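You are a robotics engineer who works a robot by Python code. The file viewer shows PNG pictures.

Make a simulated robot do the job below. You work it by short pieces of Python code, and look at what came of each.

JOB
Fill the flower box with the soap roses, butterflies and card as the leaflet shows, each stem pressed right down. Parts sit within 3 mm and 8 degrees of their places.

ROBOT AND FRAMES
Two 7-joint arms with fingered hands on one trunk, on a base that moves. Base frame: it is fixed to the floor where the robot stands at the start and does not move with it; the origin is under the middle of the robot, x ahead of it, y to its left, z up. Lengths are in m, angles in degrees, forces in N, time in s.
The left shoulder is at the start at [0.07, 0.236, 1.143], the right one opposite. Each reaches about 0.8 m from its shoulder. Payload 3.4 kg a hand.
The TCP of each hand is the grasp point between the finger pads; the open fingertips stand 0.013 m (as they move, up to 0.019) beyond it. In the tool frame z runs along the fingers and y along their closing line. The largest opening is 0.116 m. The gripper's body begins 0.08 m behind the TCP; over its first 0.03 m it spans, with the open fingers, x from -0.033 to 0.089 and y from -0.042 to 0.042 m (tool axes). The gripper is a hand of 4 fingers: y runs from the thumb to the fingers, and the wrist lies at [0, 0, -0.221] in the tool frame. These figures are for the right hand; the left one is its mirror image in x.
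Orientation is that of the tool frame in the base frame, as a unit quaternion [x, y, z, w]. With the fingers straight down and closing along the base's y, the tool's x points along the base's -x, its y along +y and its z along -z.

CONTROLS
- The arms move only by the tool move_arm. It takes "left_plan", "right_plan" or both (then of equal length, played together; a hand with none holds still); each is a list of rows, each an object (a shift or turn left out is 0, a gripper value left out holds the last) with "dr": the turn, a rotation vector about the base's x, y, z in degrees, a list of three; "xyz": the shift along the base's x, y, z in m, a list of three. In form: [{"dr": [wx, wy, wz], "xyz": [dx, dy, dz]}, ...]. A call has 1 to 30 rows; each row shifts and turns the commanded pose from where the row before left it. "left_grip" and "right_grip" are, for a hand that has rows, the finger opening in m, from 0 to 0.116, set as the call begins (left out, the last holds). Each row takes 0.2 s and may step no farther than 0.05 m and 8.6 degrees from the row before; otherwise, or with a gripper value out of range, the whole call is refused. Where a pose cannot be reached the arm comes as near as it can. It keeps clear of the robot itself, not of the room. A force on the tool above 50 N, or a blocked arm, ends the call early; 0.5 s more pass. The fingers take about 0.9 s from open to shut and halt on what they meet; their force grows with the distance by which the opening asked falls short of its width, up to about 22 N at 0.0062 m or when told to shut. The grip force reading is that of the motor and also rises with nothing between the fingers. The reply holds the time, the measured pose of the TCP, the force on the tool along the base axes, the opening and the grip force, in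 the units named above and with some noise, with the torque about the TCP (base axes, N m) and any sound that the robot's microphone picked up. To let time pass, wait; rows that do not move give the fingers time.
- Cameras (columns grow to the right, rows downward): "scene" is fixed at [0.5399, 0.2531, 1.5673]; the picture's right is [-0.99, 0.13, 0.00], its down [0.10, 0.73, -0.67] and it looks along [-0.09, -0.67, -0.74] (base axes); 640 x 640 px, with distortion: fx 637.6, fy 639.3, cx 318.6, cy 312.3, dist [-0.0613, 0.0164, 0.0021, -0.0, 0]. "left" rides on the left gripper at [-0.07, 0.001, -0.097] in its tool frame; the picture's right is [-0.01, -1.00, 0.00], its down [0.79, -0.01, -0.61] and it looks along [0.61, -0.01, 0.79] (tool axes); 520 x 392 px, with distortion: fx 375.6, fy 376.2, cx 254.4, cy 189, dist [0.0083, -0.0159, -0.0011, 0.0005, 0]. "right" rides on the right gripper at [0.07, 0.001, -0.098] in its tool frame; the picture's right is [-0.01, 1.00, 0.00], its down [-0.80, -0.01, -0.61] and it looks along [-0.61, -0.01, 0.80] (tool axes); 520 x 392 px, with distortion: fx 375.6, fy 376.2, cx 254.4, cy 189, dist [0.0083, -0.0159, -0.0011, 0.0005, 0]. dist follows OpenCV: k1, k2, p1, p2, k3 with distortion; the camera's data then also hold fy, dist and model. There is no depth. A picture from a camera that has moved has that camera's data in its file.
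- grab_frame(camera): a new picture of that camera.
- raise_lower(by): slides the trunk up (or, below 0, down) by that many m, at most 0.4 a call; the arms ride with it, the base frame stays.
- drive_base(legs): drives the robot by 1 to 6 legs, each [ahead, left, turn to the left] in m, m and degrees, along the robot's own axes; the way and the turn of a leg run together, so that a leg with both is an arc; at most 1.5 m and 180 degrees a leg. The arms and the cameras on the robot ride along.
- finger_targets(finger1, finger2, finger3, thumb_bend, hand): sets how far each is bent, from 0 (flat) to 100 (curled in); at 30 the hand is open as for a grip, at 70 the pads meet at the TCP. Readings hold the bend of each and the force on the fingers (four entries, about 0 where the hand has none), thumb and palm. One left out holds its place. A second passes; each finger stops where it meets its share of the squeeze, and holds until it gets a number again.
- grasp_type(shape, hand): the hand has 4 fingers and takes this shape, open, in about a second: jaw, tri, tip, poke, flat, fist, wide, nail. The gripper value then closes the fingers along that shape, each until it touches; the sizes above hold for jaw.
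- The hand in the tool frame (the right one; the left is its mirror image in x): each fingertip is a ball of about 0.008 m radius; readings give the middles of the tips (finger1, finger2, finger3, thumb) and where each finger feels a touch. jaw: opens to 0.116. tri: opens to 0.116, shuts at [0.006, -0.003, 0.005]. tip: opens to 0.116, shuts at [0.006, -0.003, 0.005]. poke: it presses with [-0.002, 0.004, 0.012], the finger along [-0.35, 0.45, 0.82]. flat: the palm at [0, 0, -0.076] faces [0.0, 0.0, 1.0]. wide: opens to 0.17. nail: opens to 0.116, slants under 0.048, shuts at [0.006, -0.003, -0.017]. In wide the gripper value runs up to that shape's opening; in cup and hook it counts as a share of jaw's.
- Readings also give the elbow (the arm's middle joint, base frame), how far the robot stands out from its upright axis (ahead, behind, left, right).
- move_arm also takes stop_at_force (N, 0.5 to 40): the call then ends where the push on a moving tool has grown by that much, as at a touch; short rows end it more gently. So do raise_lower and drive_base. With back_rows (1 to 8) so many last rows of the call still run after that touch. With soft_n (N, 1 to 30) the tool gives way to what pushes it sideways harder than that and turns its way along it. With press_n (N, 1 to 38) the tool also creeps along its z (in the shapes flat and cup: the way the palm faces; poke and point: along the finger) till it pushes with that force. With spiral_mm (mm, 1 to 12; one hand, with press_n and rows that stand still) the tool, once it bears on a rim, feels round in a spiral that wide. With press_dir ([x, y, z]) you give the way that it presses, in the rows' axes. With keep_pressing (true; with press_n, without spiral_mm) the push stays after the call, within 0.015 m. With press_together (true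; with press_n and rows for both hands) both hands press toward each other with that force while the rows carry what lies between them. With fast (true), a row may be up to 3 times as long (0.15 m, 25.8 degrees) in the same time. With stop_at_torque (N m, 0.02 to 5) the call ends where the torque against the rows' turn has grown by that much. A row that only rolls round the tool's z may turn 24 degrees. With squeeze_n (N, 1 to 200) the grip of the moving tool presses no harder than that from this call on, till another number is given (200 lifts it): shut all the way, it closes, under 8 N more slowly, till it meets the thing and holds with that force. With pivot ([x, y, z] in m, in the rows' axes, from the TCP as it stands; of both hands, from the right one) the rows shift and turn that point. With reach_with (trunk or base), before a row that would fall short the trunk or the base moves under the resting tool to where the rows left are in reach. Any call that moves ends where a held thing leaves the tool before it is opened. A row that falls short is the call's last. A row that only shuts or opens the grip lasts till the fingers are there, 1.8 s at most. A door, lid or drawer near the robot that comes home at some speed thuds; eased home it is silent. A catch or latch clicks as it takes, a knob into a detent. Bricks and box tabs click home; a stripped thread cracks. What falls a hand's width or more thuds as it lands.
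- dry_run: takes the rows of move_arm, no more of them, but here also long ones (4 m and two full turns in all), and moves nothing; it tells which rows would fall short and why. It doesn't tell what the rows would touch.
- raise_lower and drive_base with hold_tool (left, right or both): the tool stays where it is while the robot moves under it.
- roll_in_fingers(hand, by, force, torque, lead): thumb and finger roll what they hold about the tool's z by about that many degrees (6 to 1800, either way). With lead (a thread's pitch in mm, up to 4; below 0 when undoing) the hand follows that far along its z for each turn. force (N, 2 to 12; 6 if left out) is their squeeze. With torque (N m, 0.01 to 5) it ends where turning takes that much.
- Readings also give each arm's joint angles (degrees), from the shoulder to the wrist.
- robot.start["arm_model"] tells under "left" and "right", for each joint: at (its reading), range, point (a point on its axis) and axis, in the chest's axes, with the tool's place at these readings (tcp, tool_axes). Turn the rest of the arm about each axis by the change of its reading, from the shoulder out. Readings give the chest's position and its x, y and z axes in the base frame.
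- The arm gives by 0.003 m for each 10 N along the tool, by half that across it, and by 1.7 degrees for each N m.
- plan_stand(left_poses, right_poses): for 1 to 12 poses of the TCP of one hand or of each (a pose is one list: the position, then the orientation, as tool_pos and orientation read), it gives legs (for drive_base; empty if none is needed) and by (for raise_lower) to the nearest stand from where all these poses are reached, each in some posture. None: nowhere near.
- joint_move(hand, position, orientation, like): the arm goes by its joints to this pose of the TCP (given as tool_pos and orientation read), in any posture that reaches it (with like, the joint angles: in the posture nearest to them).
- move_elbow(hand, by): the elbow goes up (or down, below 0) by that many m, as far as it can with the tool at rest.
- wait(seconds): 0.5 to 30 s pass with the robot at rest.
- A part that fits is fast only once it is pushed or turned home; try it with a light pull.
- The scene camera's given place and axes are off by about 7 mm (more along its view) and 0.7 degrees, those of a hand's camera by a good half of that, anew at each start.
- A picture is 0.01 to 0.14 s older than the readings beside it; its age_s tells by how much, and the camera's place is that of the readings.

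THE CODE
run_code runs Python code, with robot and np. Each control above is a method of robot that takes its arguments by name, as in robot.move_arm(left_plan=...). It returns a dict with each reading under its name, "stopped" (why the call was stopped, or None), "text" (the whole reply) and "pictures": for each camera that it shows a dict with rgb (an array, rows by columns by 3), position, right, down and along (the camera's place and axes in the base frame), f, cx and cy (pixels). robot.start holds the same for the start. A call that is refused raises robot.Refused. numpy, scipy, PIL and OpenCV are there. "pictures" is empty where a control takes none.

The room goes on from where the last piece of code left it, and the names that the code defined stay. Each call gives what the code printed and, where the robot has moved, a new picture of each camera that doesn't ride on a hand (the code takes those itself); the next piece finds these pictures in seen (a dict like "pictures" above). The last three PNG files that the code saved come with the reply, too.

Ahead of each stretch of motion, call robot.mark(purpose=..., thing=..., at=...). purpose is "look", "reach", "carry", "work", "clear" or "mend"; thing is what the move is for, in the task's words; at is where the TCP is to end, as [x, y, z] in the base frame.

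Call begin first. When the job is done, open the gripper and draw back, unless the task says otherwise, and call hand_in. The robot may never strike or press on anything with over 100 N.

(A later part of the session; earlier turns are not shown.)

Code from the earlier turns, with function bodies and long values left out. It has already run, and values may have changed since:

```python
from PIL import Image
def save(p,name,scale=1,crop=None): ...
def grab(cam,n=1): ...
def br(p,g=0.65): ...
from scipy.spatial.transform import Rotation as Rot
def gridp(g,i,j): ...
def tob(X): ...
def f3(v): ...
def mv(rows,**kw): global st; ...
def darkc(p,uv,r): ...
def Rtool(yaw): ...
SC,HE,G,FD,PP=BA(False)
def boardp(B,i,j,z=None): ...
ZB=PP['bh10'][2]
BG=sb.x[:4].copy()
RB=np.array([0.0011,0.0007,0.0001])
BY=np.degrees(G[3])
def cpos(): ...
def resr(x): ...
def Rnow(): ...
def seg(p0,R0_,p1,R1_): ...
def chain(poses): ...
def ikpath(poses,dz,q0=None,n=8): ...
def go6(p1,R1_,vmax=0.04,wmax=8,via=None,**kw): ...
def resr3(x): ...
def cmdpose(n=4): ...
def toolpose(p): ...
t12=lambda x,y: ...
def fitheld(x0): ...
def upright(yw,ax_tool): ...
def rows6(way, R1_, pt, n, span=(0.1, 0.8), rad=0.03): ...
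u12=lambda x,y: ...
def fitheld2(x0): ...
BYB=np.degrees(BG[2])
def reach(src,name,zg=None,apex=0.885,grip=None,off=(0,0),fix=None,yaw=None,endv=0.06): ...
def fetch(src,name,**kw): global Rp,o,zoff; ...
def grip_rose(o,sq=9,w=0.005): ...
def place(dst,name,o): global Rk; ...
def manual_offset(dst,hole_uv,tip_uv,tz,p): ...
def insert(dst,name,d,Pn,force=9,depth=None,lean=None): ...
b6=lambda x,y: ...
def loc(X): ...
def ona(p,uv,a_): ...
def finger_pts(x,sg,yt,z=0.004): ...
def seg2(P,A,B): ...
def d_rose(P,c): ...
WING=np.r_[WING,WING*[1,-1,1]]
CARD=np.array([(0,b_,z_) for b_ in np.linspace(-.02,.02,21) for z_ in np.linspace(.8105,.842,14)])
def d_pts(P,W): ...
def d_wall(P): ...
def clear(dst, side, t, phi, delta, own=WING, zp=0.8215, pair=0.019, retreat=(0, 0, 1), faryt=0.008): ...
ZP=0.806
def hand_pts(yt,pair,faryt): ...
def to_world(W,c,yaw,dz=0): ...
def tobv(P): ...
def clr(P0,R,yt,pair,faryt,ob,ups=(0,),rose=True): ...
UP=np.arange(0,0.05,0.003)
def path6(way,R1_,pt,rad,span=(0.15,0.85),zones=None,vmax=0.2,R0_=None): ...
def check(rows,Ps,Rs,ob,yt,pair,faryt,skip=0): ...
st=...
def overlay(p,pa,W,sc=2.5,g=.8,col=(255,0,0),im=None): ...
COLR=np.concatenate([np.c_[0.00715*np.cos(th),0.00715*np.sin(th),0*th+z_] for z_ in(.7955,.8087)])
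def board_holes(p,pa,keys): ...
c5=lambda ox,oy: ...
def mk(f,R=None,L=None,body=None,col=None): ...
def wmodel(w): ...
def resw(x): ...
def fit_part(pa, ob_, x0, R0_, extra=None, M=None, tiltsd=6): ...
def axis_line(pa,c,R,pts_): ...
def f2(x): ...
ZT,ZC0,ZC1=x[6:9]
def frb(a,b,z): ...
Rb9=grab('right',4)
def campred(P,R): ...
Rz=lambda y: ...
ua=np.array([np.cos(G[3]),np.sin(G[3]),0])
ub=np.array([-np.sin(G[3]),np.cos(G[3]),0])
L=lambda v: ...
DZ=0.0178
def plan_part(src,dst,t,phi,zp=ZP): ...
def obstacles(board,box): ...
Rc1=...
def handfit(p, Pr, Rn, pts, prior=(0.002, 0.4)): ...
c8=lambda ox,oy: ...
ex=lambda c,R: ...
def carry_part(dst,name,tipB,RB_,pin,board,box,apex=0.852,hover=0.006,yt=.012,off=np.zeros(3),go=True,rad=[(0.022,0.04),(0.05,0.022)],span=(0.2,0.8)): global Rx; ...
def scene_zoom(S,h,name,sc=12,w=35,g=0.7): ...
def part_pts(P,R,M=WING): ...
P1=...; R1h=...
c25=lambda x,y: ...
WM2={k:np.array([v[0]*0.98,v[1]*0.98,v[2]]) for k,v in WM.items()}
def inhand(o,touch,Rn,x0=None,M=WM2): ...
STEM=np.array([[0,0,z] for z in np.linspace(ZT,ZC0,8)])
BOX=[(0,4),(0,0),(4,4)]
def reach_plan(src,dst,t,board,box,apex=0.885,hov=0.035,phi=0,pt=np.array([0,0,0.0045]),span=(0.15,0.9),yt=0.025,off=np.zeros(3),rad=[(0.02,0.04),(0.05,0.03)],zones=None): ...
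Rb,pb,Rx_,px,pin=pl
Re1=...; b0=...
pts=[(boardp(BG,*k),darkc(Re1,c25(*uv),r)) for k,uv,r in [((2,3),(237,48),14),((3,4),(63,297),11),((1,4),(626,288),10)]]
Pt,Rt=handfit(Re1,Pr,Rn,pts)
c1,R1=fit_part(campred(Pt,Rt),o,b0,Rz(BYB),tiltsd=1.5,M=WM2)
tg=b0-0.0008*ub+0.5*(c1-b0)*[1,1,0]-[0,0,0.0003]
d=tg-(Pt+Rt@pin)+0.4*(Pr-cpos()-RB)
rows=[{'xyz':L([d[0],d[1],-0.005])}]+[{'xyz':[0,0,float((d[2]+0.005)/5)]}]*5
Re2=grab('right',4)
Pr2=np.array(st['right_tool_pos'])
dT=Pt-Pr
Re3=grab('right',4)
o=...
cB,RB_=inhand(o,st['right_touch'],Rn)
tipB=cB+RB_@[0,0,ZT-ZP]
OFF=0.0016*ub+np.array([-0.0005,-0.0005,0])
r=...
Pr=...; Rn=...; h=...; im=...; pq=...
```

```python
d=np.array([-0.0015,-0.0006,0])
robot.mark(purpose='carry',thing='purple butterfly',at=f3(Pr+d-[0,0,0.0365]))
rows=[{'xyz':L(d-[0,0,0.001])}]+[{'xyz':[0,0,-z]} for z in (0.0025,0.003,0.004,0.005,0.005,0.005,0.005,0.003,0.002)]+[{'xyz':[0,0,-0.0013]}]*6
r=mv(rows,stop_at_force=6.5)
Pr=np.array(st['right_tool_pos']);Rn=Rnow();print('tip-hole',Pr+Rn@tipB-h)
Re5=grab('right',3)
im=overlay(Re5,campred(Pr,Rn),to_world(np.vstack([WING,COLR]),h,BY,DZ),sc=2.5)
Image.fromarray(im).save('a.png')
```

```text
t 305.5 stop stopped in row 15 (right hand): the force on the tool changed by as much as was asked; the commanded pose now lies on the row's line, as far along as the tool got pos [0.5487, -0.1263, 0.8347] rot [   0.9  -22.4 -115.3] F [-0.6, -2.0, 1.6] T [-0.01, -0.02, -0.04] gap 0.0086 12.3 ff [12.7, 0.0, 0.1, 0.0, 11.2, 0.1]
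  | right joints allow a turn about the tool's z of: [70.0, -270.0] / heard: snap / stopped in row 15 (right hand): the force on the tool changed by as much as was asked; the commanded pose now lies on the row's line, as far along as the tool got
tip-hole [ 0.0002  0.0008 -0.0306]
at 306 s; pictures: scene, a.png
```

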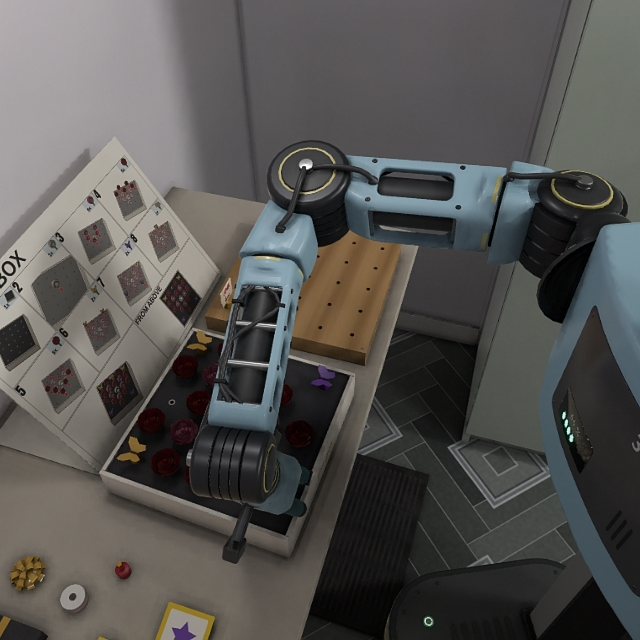

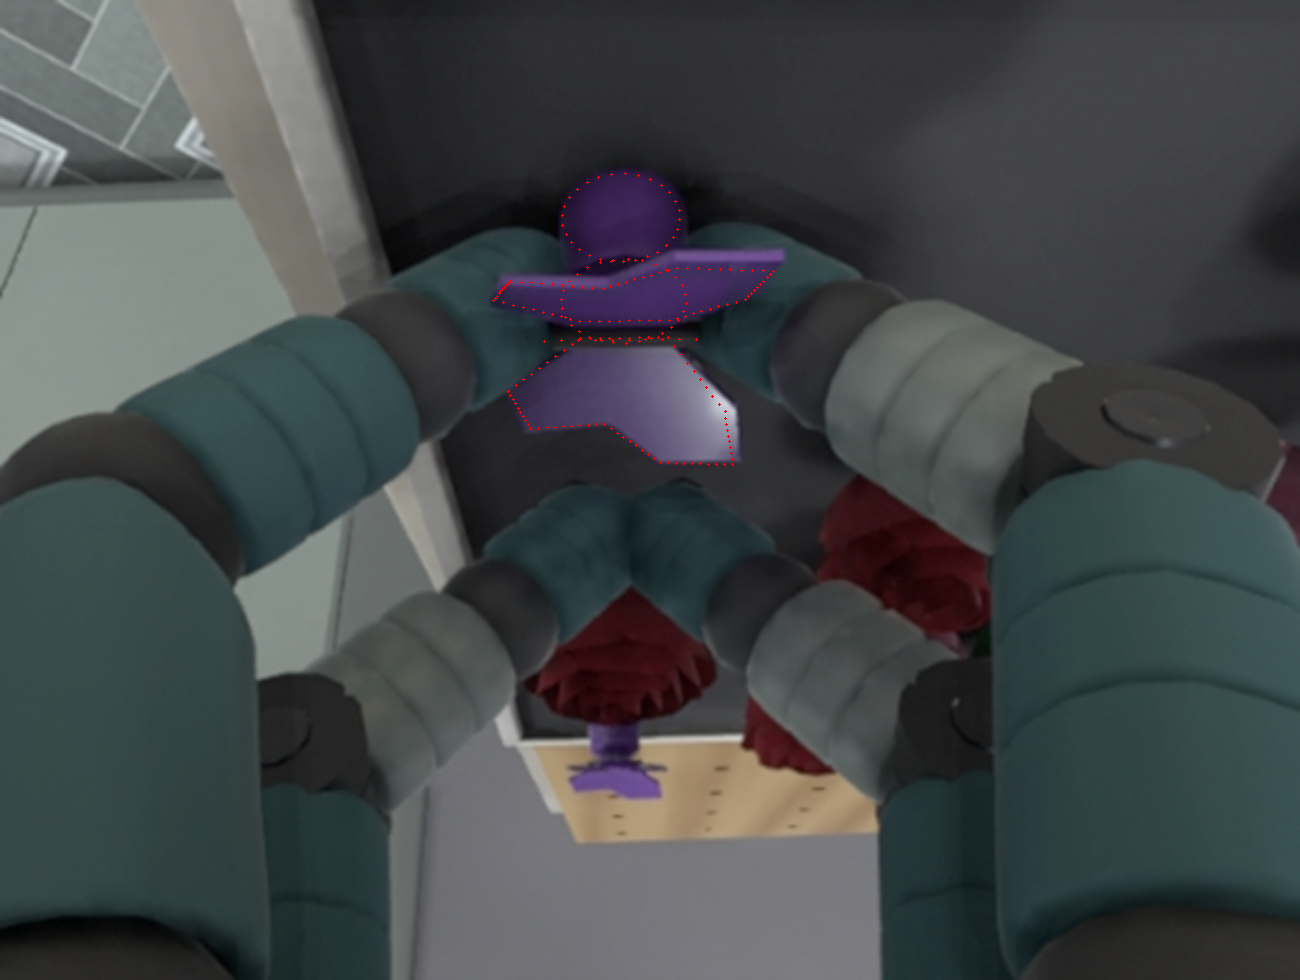

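```python
print(CARD.min(0),CARD.max(0))
cb=boardp(BG,0,0)
im1=overlay(Rc1,campred(P1,R1h),to_world(np.vstack([CARD,COLR]),cb,BYB),sc=4)[0:520,1300:1800]
q9=campred(np.array([0.6344,-0.3886,0.8547]),Rot.from_euler('xyz',[2.2,-35.4,-117.9],degrees=True).as_matrix()@Rtool(0))
im2=overlay(Rb9,q9,to_world(np.vstack([CARD,COLR]),cb,BYB),sc=4)[450:970,850:1350]
Image.fromarray(np.hstack([im1,im2])).resize((1500,780),Image.LANCZOS).save('a.png')
BOX=[(0,4),(0,0),(4,4),(4,0)]
for t in (8,12):
    Rb,pb,Rx_,px,pin_=plan_part((0,0),(0,2),t,0,zp=0.835)
    print(t,pb,px,'board',clr(pb,Rb,0.023,pin_[0],0.023,obstacles([(0,0)],BOX),UP),'box',clr(px,Rx_,0.007,pin_[0],0.006,obstacles([],BOX)),clr(px,Rx_,0.018,pin_[0],0.018,obstacles([],BOX+[(0,2)]),UP))
    rr=chain([(cpos()+[0,0,0.05],Rnow()),(pb+[0,0,0.05],Rb),(pb,Rb),(pb+[0,0,0.095],Rb),(px+[0,0,0.078],Rx_),(px,Rx_)])
    print('   ',robot.dry_run(right_plan=rr)['text'].split('\n')[0])
```

```text
[ 0.     -0.02    0.8105] [0.    0.02  0.842]
8 [ 0.5929 -0.4978  0.8421] [ 0.678  -0.3033  0.8599] board {} box {'rose': 9.1} {'x02': 10.0}
    every row is in reach
12 [ 0.5932 -0.4973  0.8434] [ 0.6782 -0.3028  0.8612] board {} box {'rose': 11.7} {'x02': 10.0}
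    every row is in reach
at 306 s; pictures: scene, a.png
```

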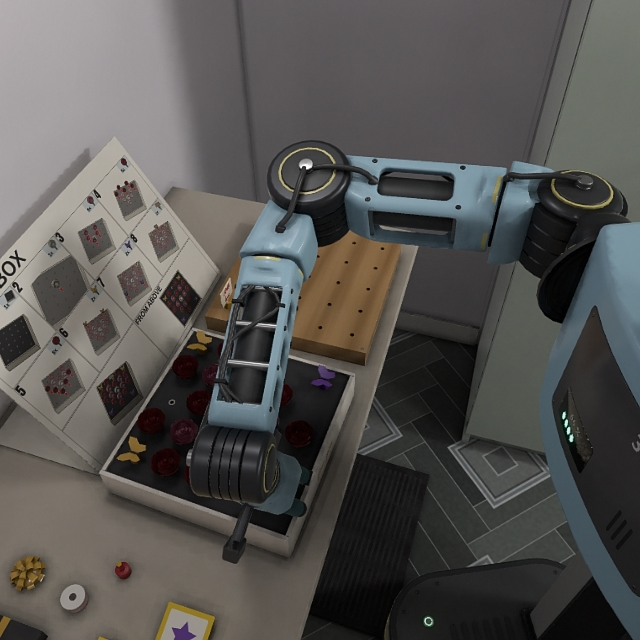

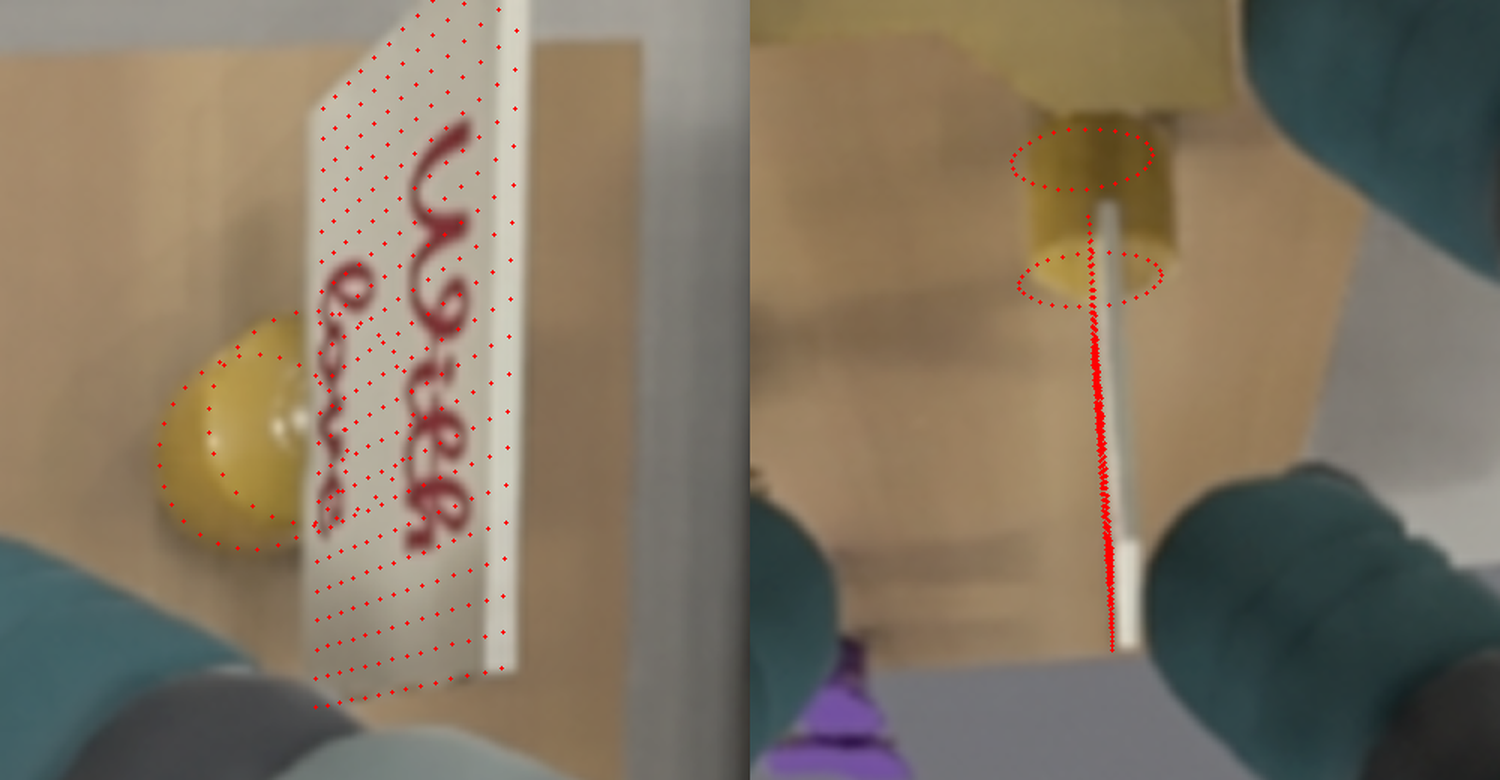

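```python
ZK=0.8345
Rb,pb,Rx_,px,pin=plan_part((0,0),(0,2),10,0,zp=ZK);pb=pb+[0.0018,0.001,0]-RB
pt=np.array([0,0,0.0045]);a=cpos()+Rnow()@pt;e=pb+[0,0,0.020]+Rb@pt;apex=0.882
rows,Ps,Rs=path6([a,np.r_[a[:2],apex],np.r_[e[:2],apex],e],Rb,pt,rad=[(0.018,0.04),(0.04,0.018)],span=(0.3,0.85))
print(np.array([tob(p) for p in Ps]).round(3).T)
ok=check(rows+[{'xyz':[0,0,-0.02]}],Ps,Rs,obstacles([(0,0)],BOX),0.022,0.019,0.022)
if ok:
    robot.mark(purpose='clear',thing='purple butterfly',at=f3(Pr+[0,0,0.001]))
    mv([{'xyz':[0,0,0.001]}],right_grip=0.028)
    robot.mark(purpose='reach',thing='card',at=f3(pb))
    rows[-1]['xyz'][2]-=0.001
    mv(rows)
    Rf1=grab('right',4);Pr=np.array(st['right_tool_pos']);Rn=Rnow();pq=campred(Pr+[-0.0018,-0.001,0],Rn)
    print(Pr,cpos(),st['right_joint angles'])
    CE=np.array([(0,b,z) for b in(-.02,.02) for z in np.linspace(.8105,.842,12)]+[(0,b,z) for z in(.8105,.842) for b in np.linspace(-.02,.02,14)])
    im=overlay(Rf1,pq,to_world(np.vstack([CE,COLR]),cb,BYB),sc=2.5)
    im=overlay(Rf1,pq,np.array([boardp(BG,i,j) for i in range(1,4) for j in range(0,5)]),im=im,col=(0,255,0))
    Image.fromarray(im).save('a.png')
```

```text
[[-0.098 -0.098 -0.098 -0.095 -0.081 -0.061 -0.04  -0.018  0.003  0.024  0.045  0.067  0.088  0.105  0.111  0.111]
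 [ 0.08   0.08   0.08   0.075  0.055  0.025 -0.007 -0.038 -0.069 -0.101 -0.132 -0.164 -0.195 -0.219 -0.229 -0.229]
 [ 0.834  0.842  0.862  0.879  0.886  0.886  0.886  0.886  0.886  0.886  0.886  0.886  0.886  0.883  0.87   0.862]]
16 rows {'x40': 2.5, 'rose': 3.7, 'wall': 1.4} every row is in reach
t 306.3 stop None pos [0.5486, -0.1263, 0.8356] rot [   0.8  -22.5 -115.4] F [0.3, 0.3, -0.1] T [0.0, -0.01, 0.01] gap 0.0252 0.2 ff [0.0, 0.1, 0.1, 0.0, 0.0, 0.0]
  | right joints allow a turn about the tool's z of: [70.0, -270.0]
t 310.7 stop None pos [0.5957, -0.4967, 0.862] rot [  -0.1  -10.2 -114.5] F [0.2, 0.0, 0.1] T [0.0, -0.02, 0.02] gap 0.0277 0.1 ff [0.1, 0.0, 0.1, 0.0, 0.1, 0.1]
  | right joints allow a turn about the tool's z of: [130.0, -200.0]
[ 0.5957 -0.4967  0.862 ] [ 0.5938 -0.4976  0.8616] [92.0, 75.9, -103.7, 84.6, 83.1, -84.0, 34.2]
at 311 s; pictures: scene, a.png
```

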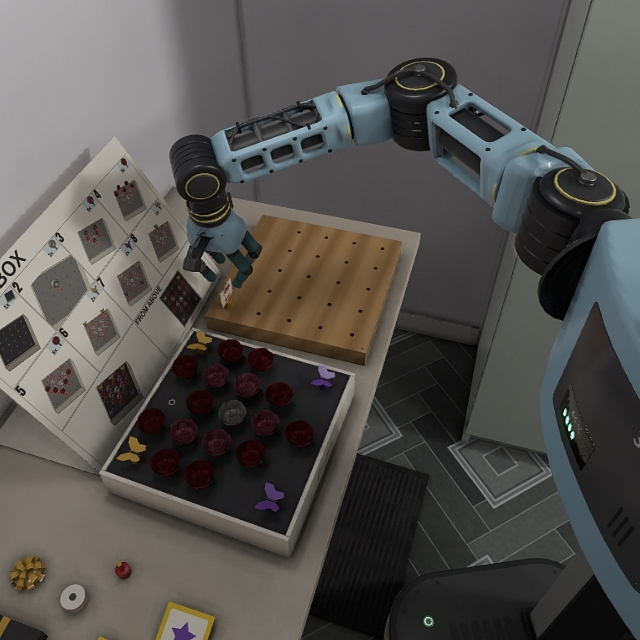

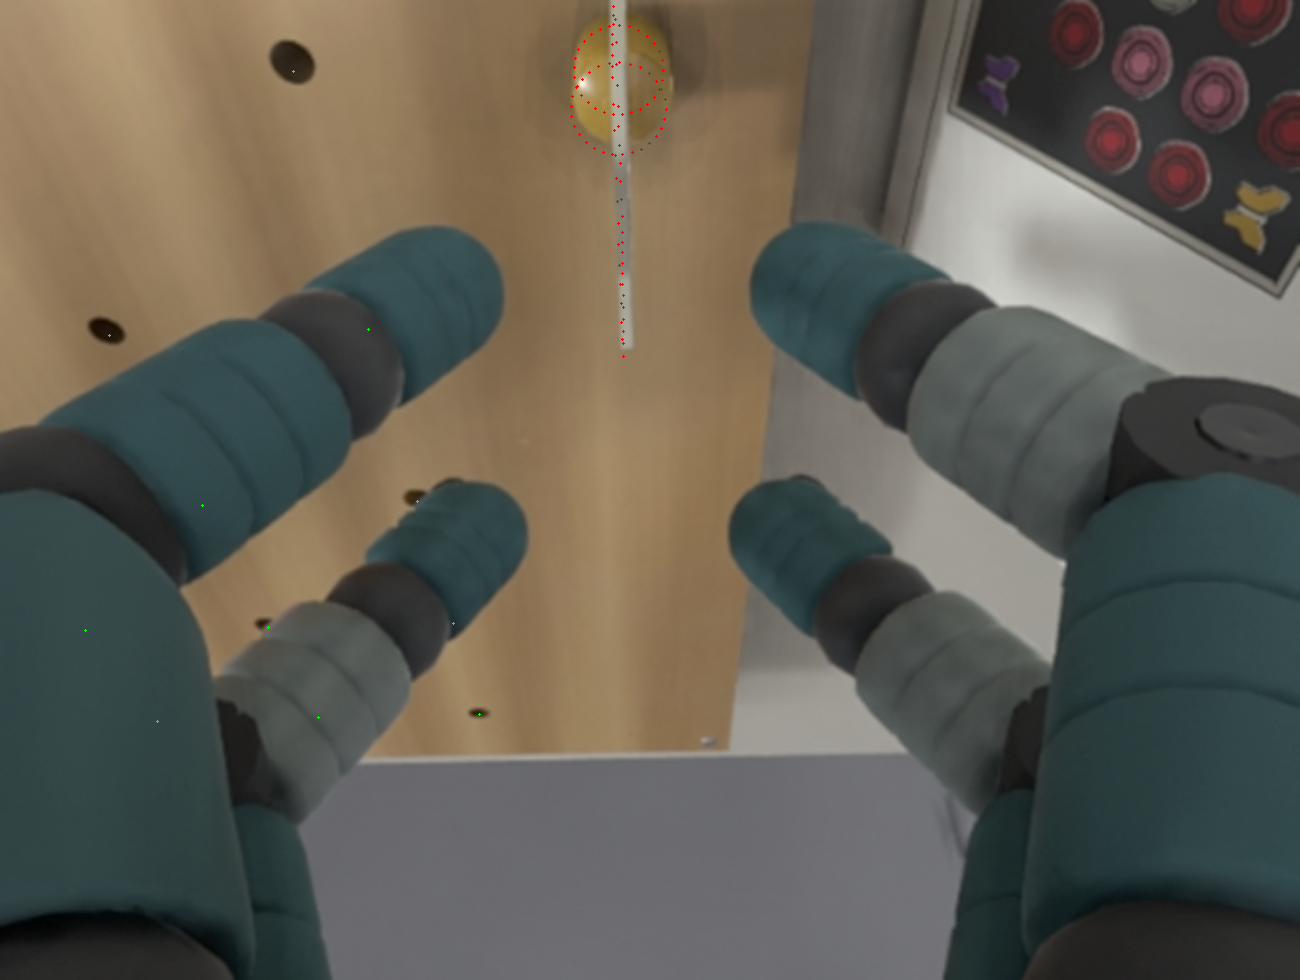

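```python
pts=[(boardp(BG,*k),darkc(Rf1,c25(*uv),r)) for k,uv,r in [((1,0),(292,62),13),((2,1),(106,331),10),((1,4),(478,713),6)]]
Pt,Rt=handfit(Rf1,Pr,Rn,pts);dT=Pt-Pr
tg=boardp(BG,0,0,ZK)
d=tg-(Pt+Rt@pin)+0.3*(Pr-cpos()-RB);print(d)
im=overlay(Rf1,campred(Pt,Rt),to_world(np.vstack([CE,COLR]),cb,BYB),sc=5)[0:800,950:1550]
rows=[{'xyz':L([d[0],d[1],-0.004])}]+[{'xyz':[0,0,float((d[2]+0.004)/4)]}]*4
r=mv(rows,stop_at_force=2.5)
Rf2=grab('right',4);Pr=np.array(st['right_tool_pos']);Rn=Rnow();pq=campred(Pr+dT,Rn)
print(Pr+dT+Rn@pin-tg,cpos(),st['right_fingertips'])
im2=overlay(Rf2,pq,to_world(np.vstack([CE,COLR]),cb,BYB),sc=2.5)
im2=overlay(Rf2,pq,np.array([boardp(BG,i,j) for i in range(1,4) for j in range(0,5)]),im=im2,col=(0,255,0))
Image.fromarray(im).save('b.png');Image.fromarray(im2).save('a.png')
```

```text
handfit d [-0.0028 -0.0023 -0.0006] [-0.09 -0.01  0.  ] res [-0.1 -0.   0.2  0.  -0.1 -0. ]
[ 0.0004  0.0016 -0.019 ]
t 312.2 stop None pos [0.5952, -0.4938, 0.8432] rot [  -0.1  -10.2 -114.3] F [0.3, -0.2, -1.1] T [0.03, 0.01, -0.01] gap 0.0277 0.0 ff [0.0, 0.1, 0.1, 0.0, 0.0, 0.1]
  | right joints allow a turn about the tool's z of: [130.0, -200.0]
[-0.0007  0.0014  0.0003] [ 0.5941 -0.496   0.8426] [[0.019, 0.0221, 0.0046], [-0.0195, 0.0213, 0.0032], [-0.0186, -0.0225, 0.0053], [0.0191, -0.0217, 0.0049]]
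at 312 s; pictures: scene, b.png, a.png
```

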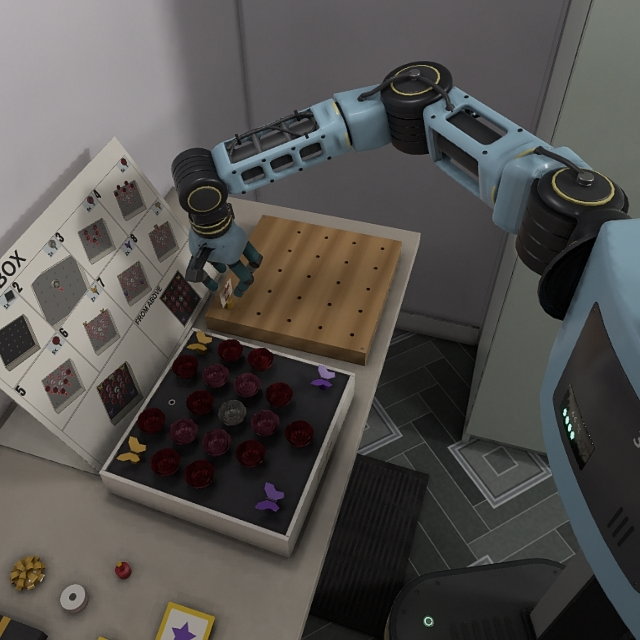

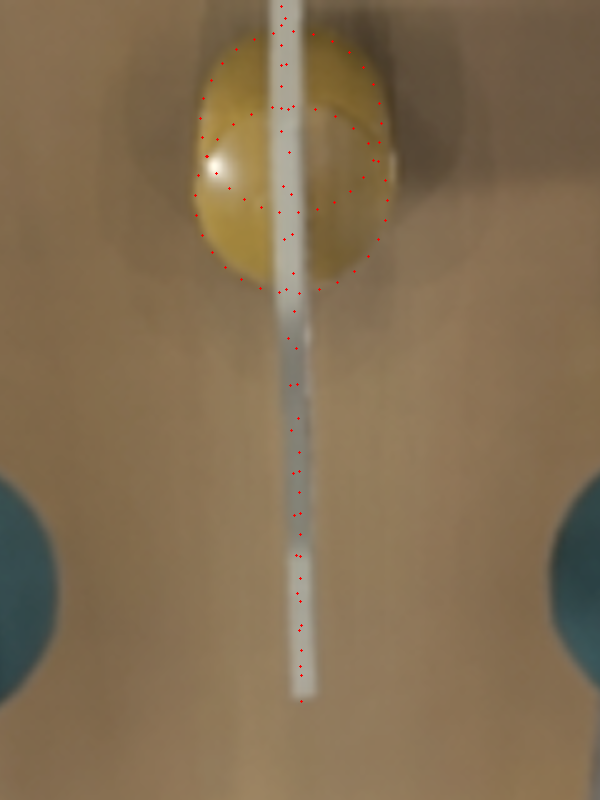

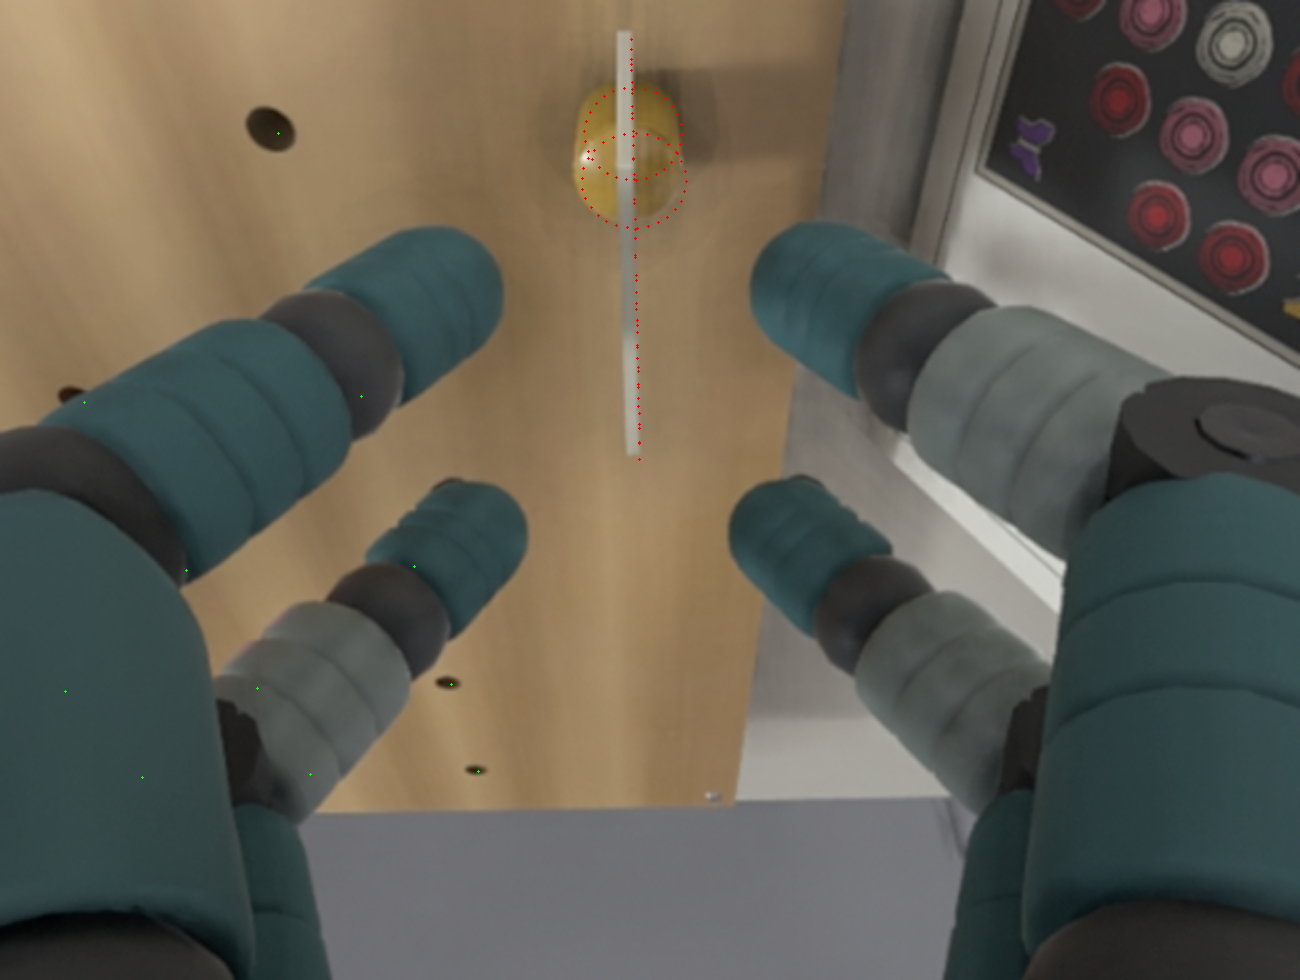

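```python
r=mv([{'xyz':[0,0,0]}]*4,right_grip=0.0,squeeze_n=14)
Rf3=grab('right',4);Pr=np.array(st['right_tool_pos']);Rn=Rnow()
print(st['right_fingertips'],st.get('right_touch'))
pts=[(boardp(BG,*k),darkc(Rf3,c25(*uv),r)) for k,uv,r in [((1,0),(271,129),14),((1,4),(476,770),6)]]
Pt,Rt=handfit(Rf3,Pr,Rn,pts,prior=(0.002,0.2));pq=campred(Pt,Rt)
im2=overlay(Rf3,pq,to_world(np.vstack([CE,COLR]),cb,BYB),sc=2.5)
Image.fromarray(im2).save('a.png');save(br(Rf3,.7),'b.png',6,(200,0,300,200))
```

```text
t 313.9 stop None pos [0.5953, -0.4938, 0.8432] rot [  -0.1  -10.2 -114.3] F [-0.8, -0.1, 0.3] T [0.01, 0.03, 0.02] gap 0.0 14.3 ff [13.2, 0.0, 0.0, 0.1, 13.1, 0.0]
  | right joints allow a turn about the tool's z of: [130.0, -200.0]
[[0.0185, 0.0072, 0.0039], [-0.0191, 0.0057, 0.0043], [-0.0191, -0.0049, 0.0044], [0.0191, -0.0041, 0.0042]] [[0.0191, 0.0011, 0.0048], None, None, [0.0189, 0.0011, 0.004]]
handfit d [-0.0018 -0.0034 -0.0009] [ 0.01 -0.01 -0.18] res [ 0.1  0.  -0.1 -0. ]
at 314 s; pictures: scene, a.png, b.png
```

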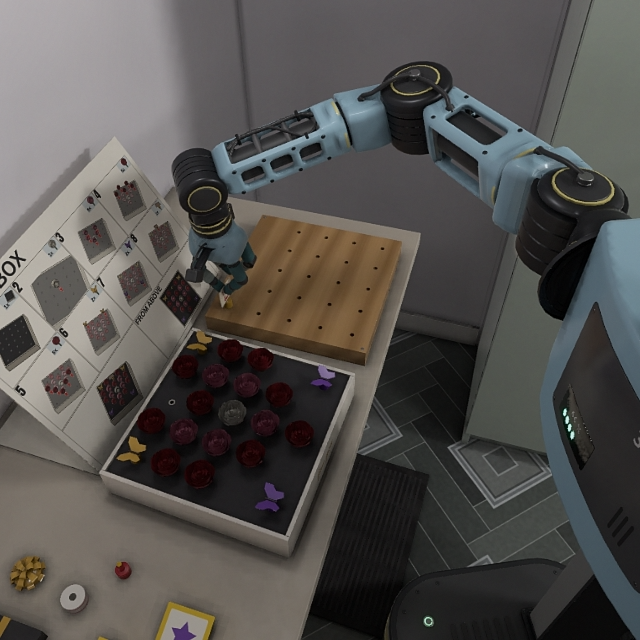

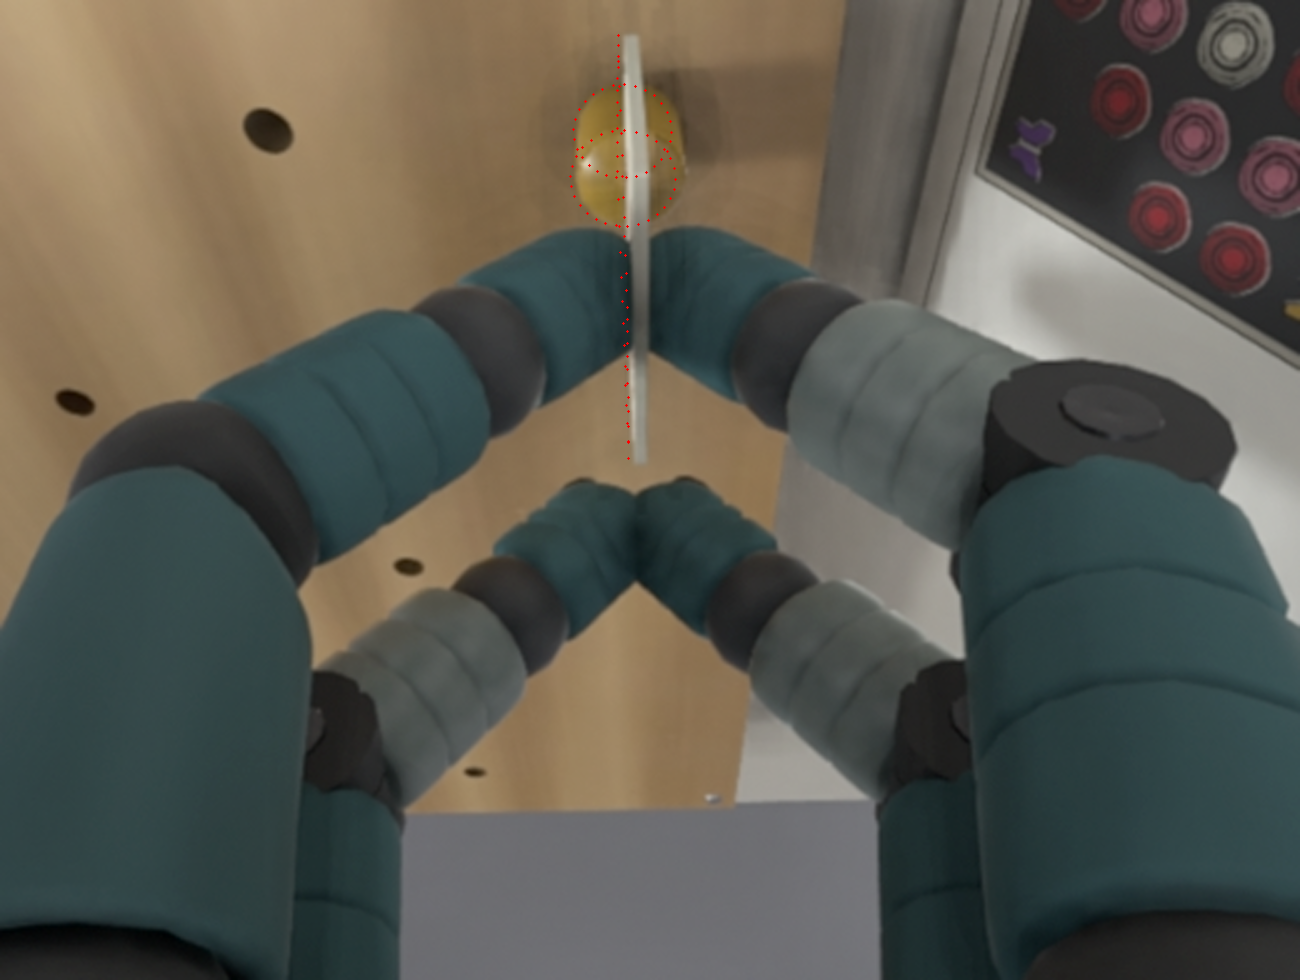

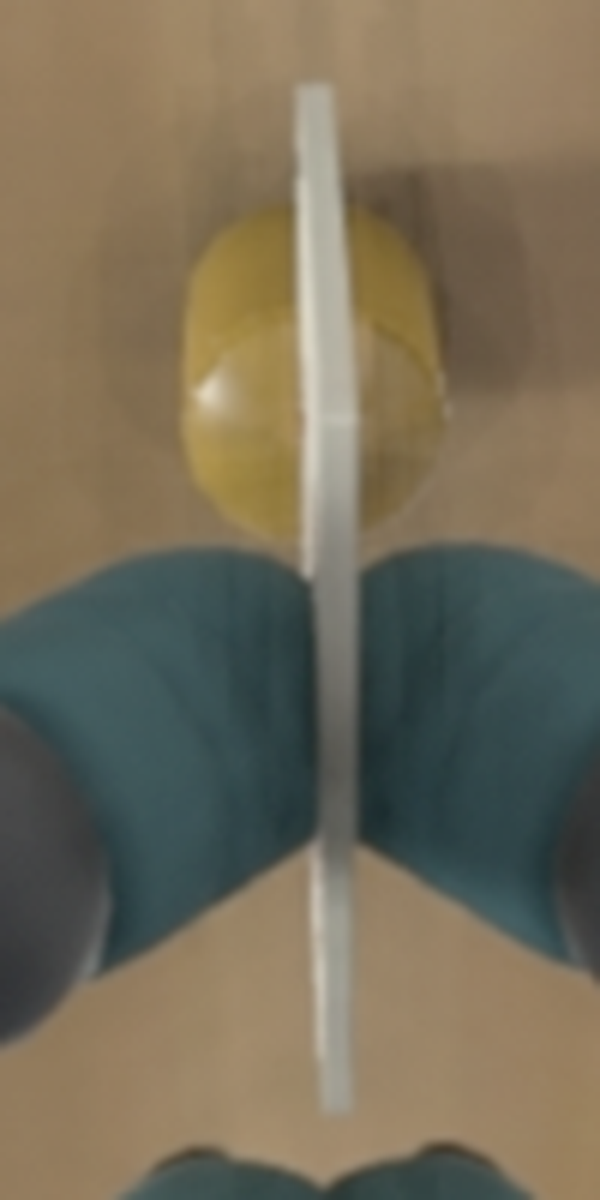

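```python
c6=lambda x,y:np.array([200+x/6-.5,y/6-.5])
CM={'nb':np.array([0,.02,.8105]),'nt':np.array([0,.02,.842]),'ft':np.array([0,-.02,.842]),'ct':np.array([0,0,.8088])}
o={'nb':c6(315,84),'nt':c6(340,420),'ft':c6(336,1113),'ct':c6(314.5,427)}
ex=lambda c,R:np.r_[((c+R@[0,0,ZB-ZP])[:2]-cb[:2])/0.0008,((c+R@[0,0,ZT-ZP])[:2]-cb[:2])/0.001,(c[2]-ZP)/0.0006]
c1,R1=fit_part(pq,o,boardp(BG,0,0,ZP),Rz(BYB),extra=ex,M=CM);print(c1-boardp(BG,0,0,ZP))
cB=Rt.T@(c1-Pt);RB_=Rt.T@R1;tipB=cB+RB_@[0,0,ZT-ZP];print(cB,tipB,'pinch in part',RB_.T@(pin-cB)+[0,0,ZP])
OFF=0.0008*ub+np.array([-0.0005,-0.0005,0])
carry_part((0,2),'card',tipB,RB_,pin,[],BOX,apex=0.858,off=OFF,hover=0.006,rad=[(0.022,0.035),(0.025,0.014)],go=False,yt=0.007)
```

```text
cost 4.9 pos [ 0.6015 -0.4812  0.8066] yaw,pitch,roll [-1.3  1.4  0.6] sd [0.0002 0.0003 0.0008] [0.3 0.3 0.4]
[ 0.0011 -0.      0.0006]
[0.0239 0.0008 0.032 ] [ 0.0319 -0.0001  0.0741] pinch in part [-0.0014  0.0003  0.8339]
[[ 0.11   0.11   0.11   0.11   0.11   0.11   0.108  0.106  0.104  0.102  0.1    0.098  0.098  0.098  0.098]
 [-0.21  -0.21  -0.21  -0.21  -0.21  -0.205 -0.181 -0.143 -0.104 -0.065 -0.028 -0.004  0.     0.     0.   ]
 [ 0.764  0.773  0.786  0.801  0.827  0.849  0.858  0.858  0.858  0.858  0.858  0.853  0.837  0.826  0.818]]
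15 rows {} every row is in reach
at 314 s; pictures: scene
```

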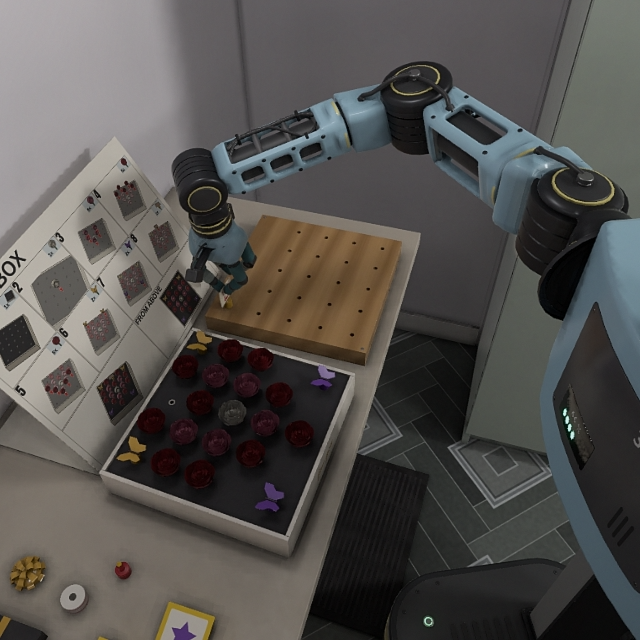

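```python
r=carry_part((0,2),'card',tipB,RB_,pin,[],BOX,apex=0.858,off=OFF,hover=0.007,rad=[(0.022,0.035),(0.025,0.014)],yt=0.007)
if r:
    h=gridp(G,0,2)
    Rf4=grab('right',4);S=grab('scene',6);Pr=np.array(st['right_tool_pos']);Rn=Rnow();pq=campred(Pr,Rn)
    print('tip-hole',Pr+Rn@tipB-h,cpos()+Rn@tipB-h,st['right_joint angles'])
    print(scene_zoom(S,h,'b.png'))
    im=overlay(Rf4,pq,part_pts(Pr,Rn,np.vstack([CE,COLR,STEM])),sc=2.5)
    Image.fromarray(overlay(Rf4,pq,np.array([h]),im=im,col=(0,255,0))).save('a.png');save(br(Rf4,.7),'c.png',6,(200,0,300,200))
```

```text
[[ 0.11   0.11   0.11   0.11   0.11   0.11   0.108  0.106  0.104  0.102  0.1    0.098  0.098  0.098  0.098]
 [-0.21  -0.21  -0.21  -0.21  -0.21  -0.205 -0.182 -0.144 -0.105 -0.066 -0.029 -0.005  0.     0.     0.   ]
 [ 0.764  0.773  0.786  0.801  0.827  0.849  0.858  0.858  0.858  0.858  0.858  0.854  0.838  0.827  0.819]]
15 rows {} every row is in reach
t 318.2 stop None pos [0.678, -0.3013, 0.8968] rot [   1.2  -10.6 -116.2] F [-0.9, -0.6, -1.4] T [0.0, 0.03, -0.01] gap 0.0 14.2 ff [12.9, 0.1, 0.0, 0.0, 12.8, 0.0]
  | right joints allow a turn about the tool's z of: [110.0, -230.0]
tip-hole [0.0009 0.001  0.0057] [0.0002 0.0005 0.007 ] [96.9, 48.0, -104.4, 82.1, 89.4, -89.9, 59.5]
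(136, 357)
at 318 s; pictures: scene, b.png, a.png, c.png
```

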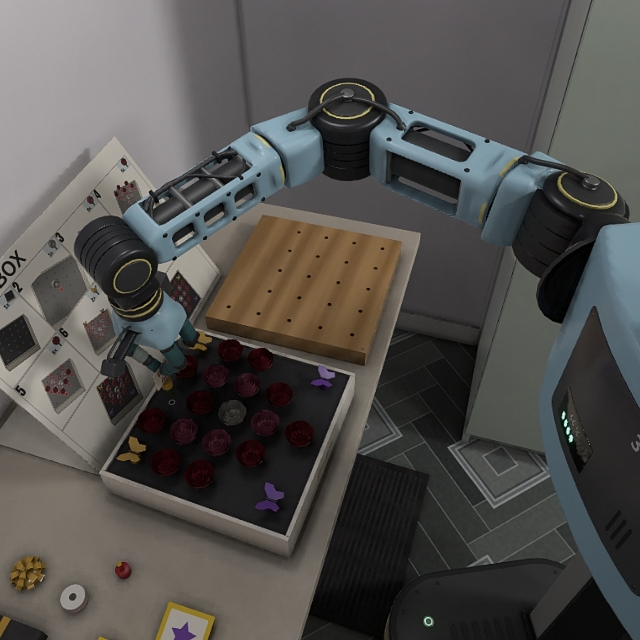

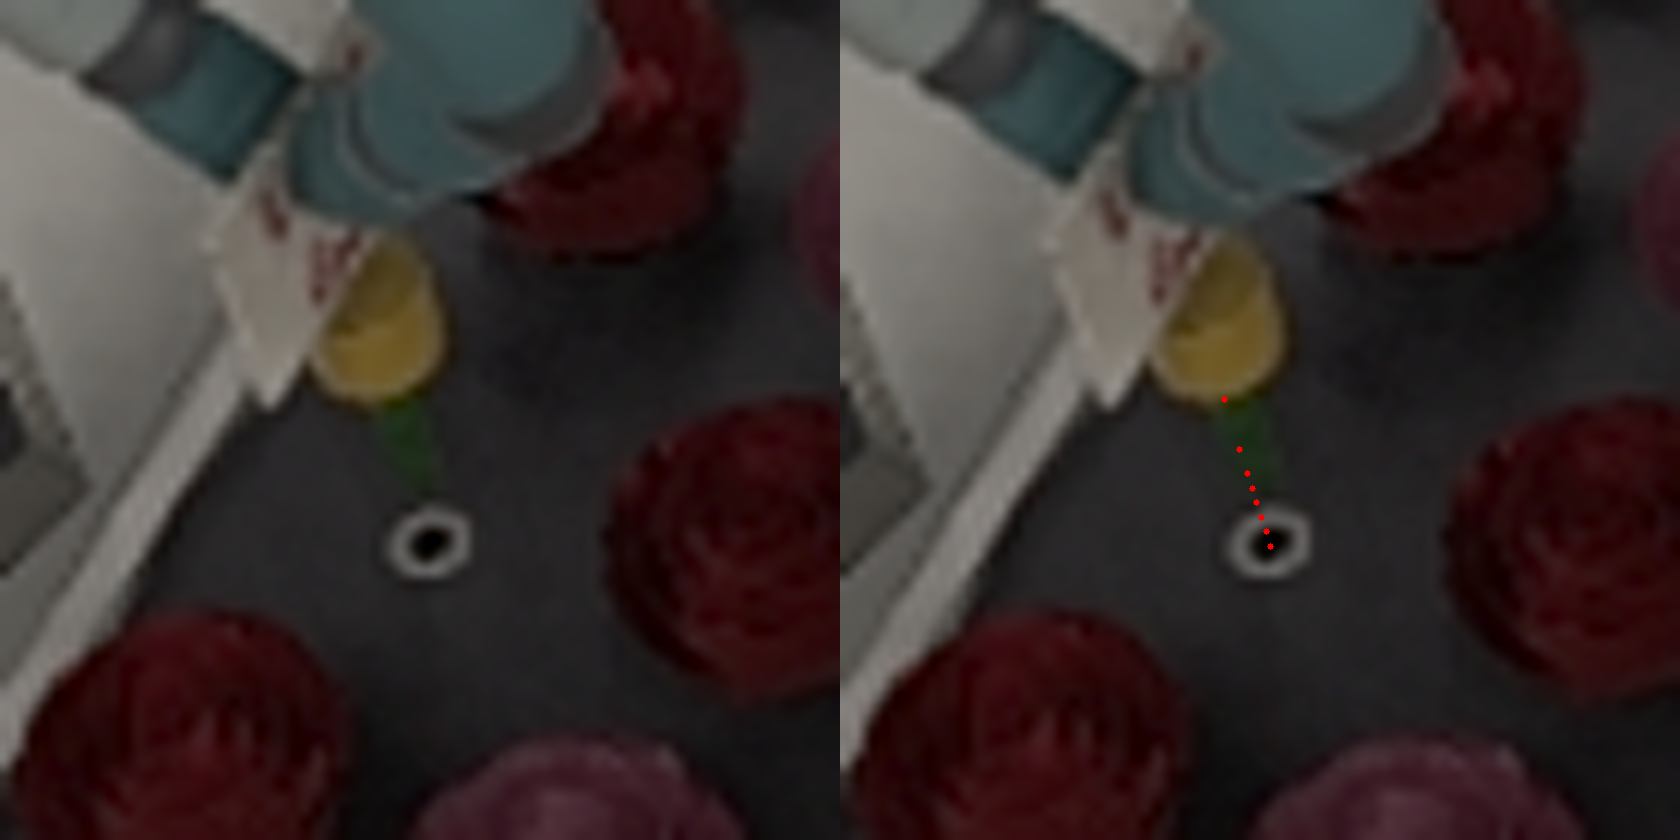

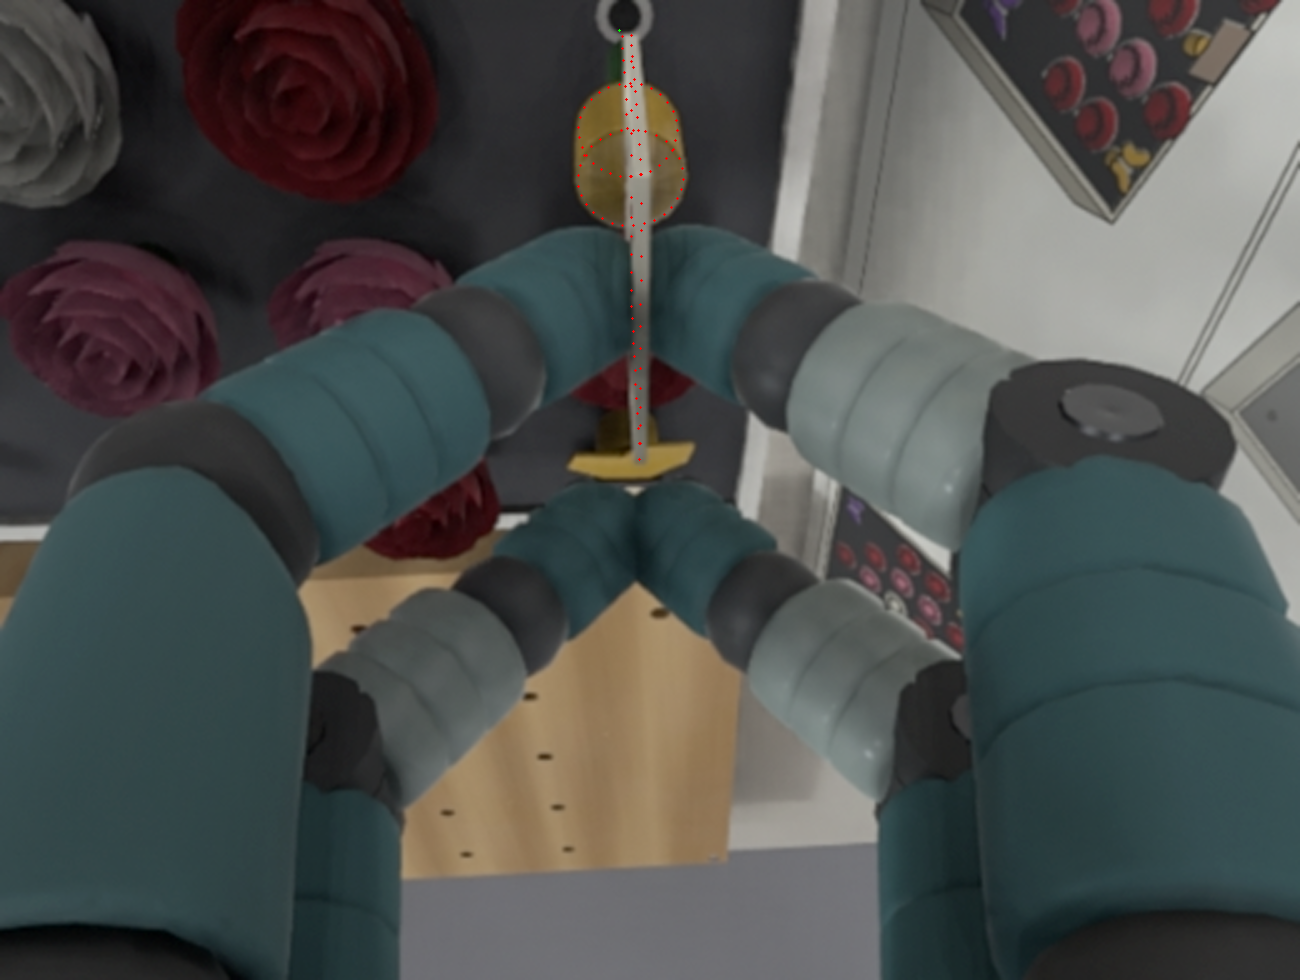

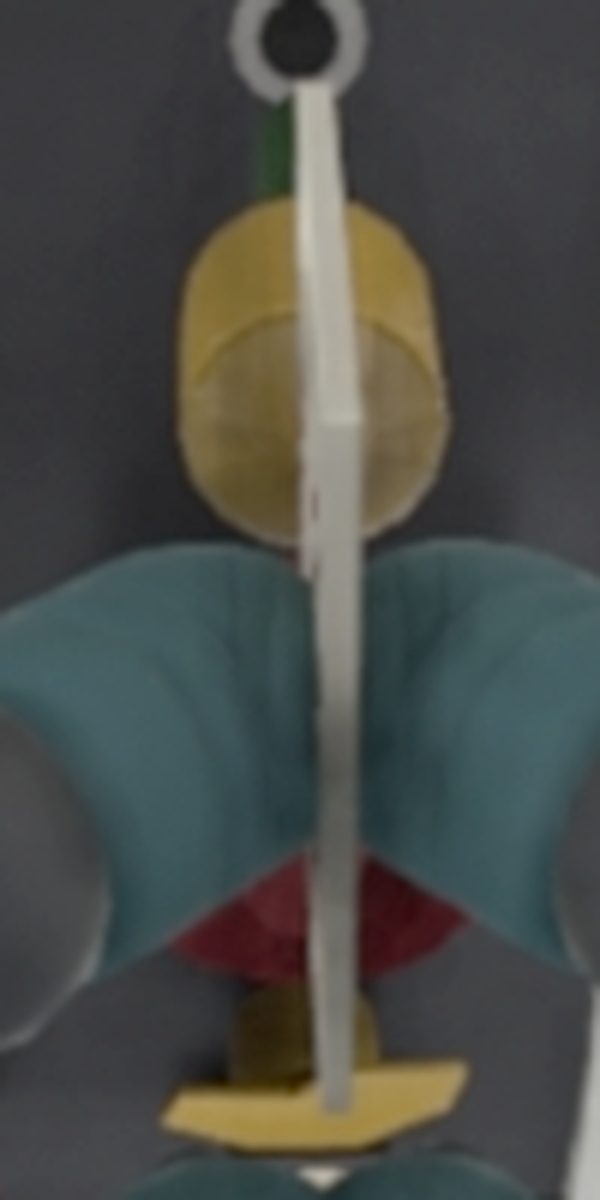

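```python
d=0.0005*ua+0.0012*ub
robot.mark(purpose='carry',thing='card',at=f3(Pr+d-[0,0,0.037]))
rows=[{'xyz':L(d-[0,0,0.0015])}]+[{'xyz':[0,0,-z]} for z in (0.0025,0.003,0.004,0.005,0.005,0.005,0.005,0.003,0.002)]+[{'xyz':[0,0,-0.0013]}]*7
r=mv(rows,stop_at_force=6.5)
Pr=np.array(st['right_tool_pos']);Rn=Rnow();print('tip-hole',Pr+Rn@tipB-h)
Rf5=grab('right',3);S=grab('scene',4);scene_zoom(S,h,'b.png')
im=overlay(Rf5,campred(Pr,Rn),to_world(np.vstack([CE,COLR]),h,BY,DZ),sc=2.5)
Image.fromarray(im).save('a.png')
```

```text
t 321.8 stop stopped in row 16 (right hand): the force on the tool changed by as much as was asked; the commanded pose now lies on the row's line, as far along as the tool got pos [0.6779, -0.3018, 0.8609] rot [   1.3  -10.5 -116.2] F [-2.4, -1.5, 2.7] T [0.02, -0.01, 0.05] gap 0.0 13.8 ff [13.4, 0.1, 0.1, 0.0, 13.9, 0.0]
  | right joints allow a turn about the tool's z of: [110.0, -230.0] / heard: snap / stopped in row 16 (right hand): the force on the tool changed by as much as was asked; the commanded pose now lies on the row's line, as far along as the tool got
tip-hole [ 0.0009  0.0006 -0.0302]
at 322 s; pictures: scene, b.png, a.png
```

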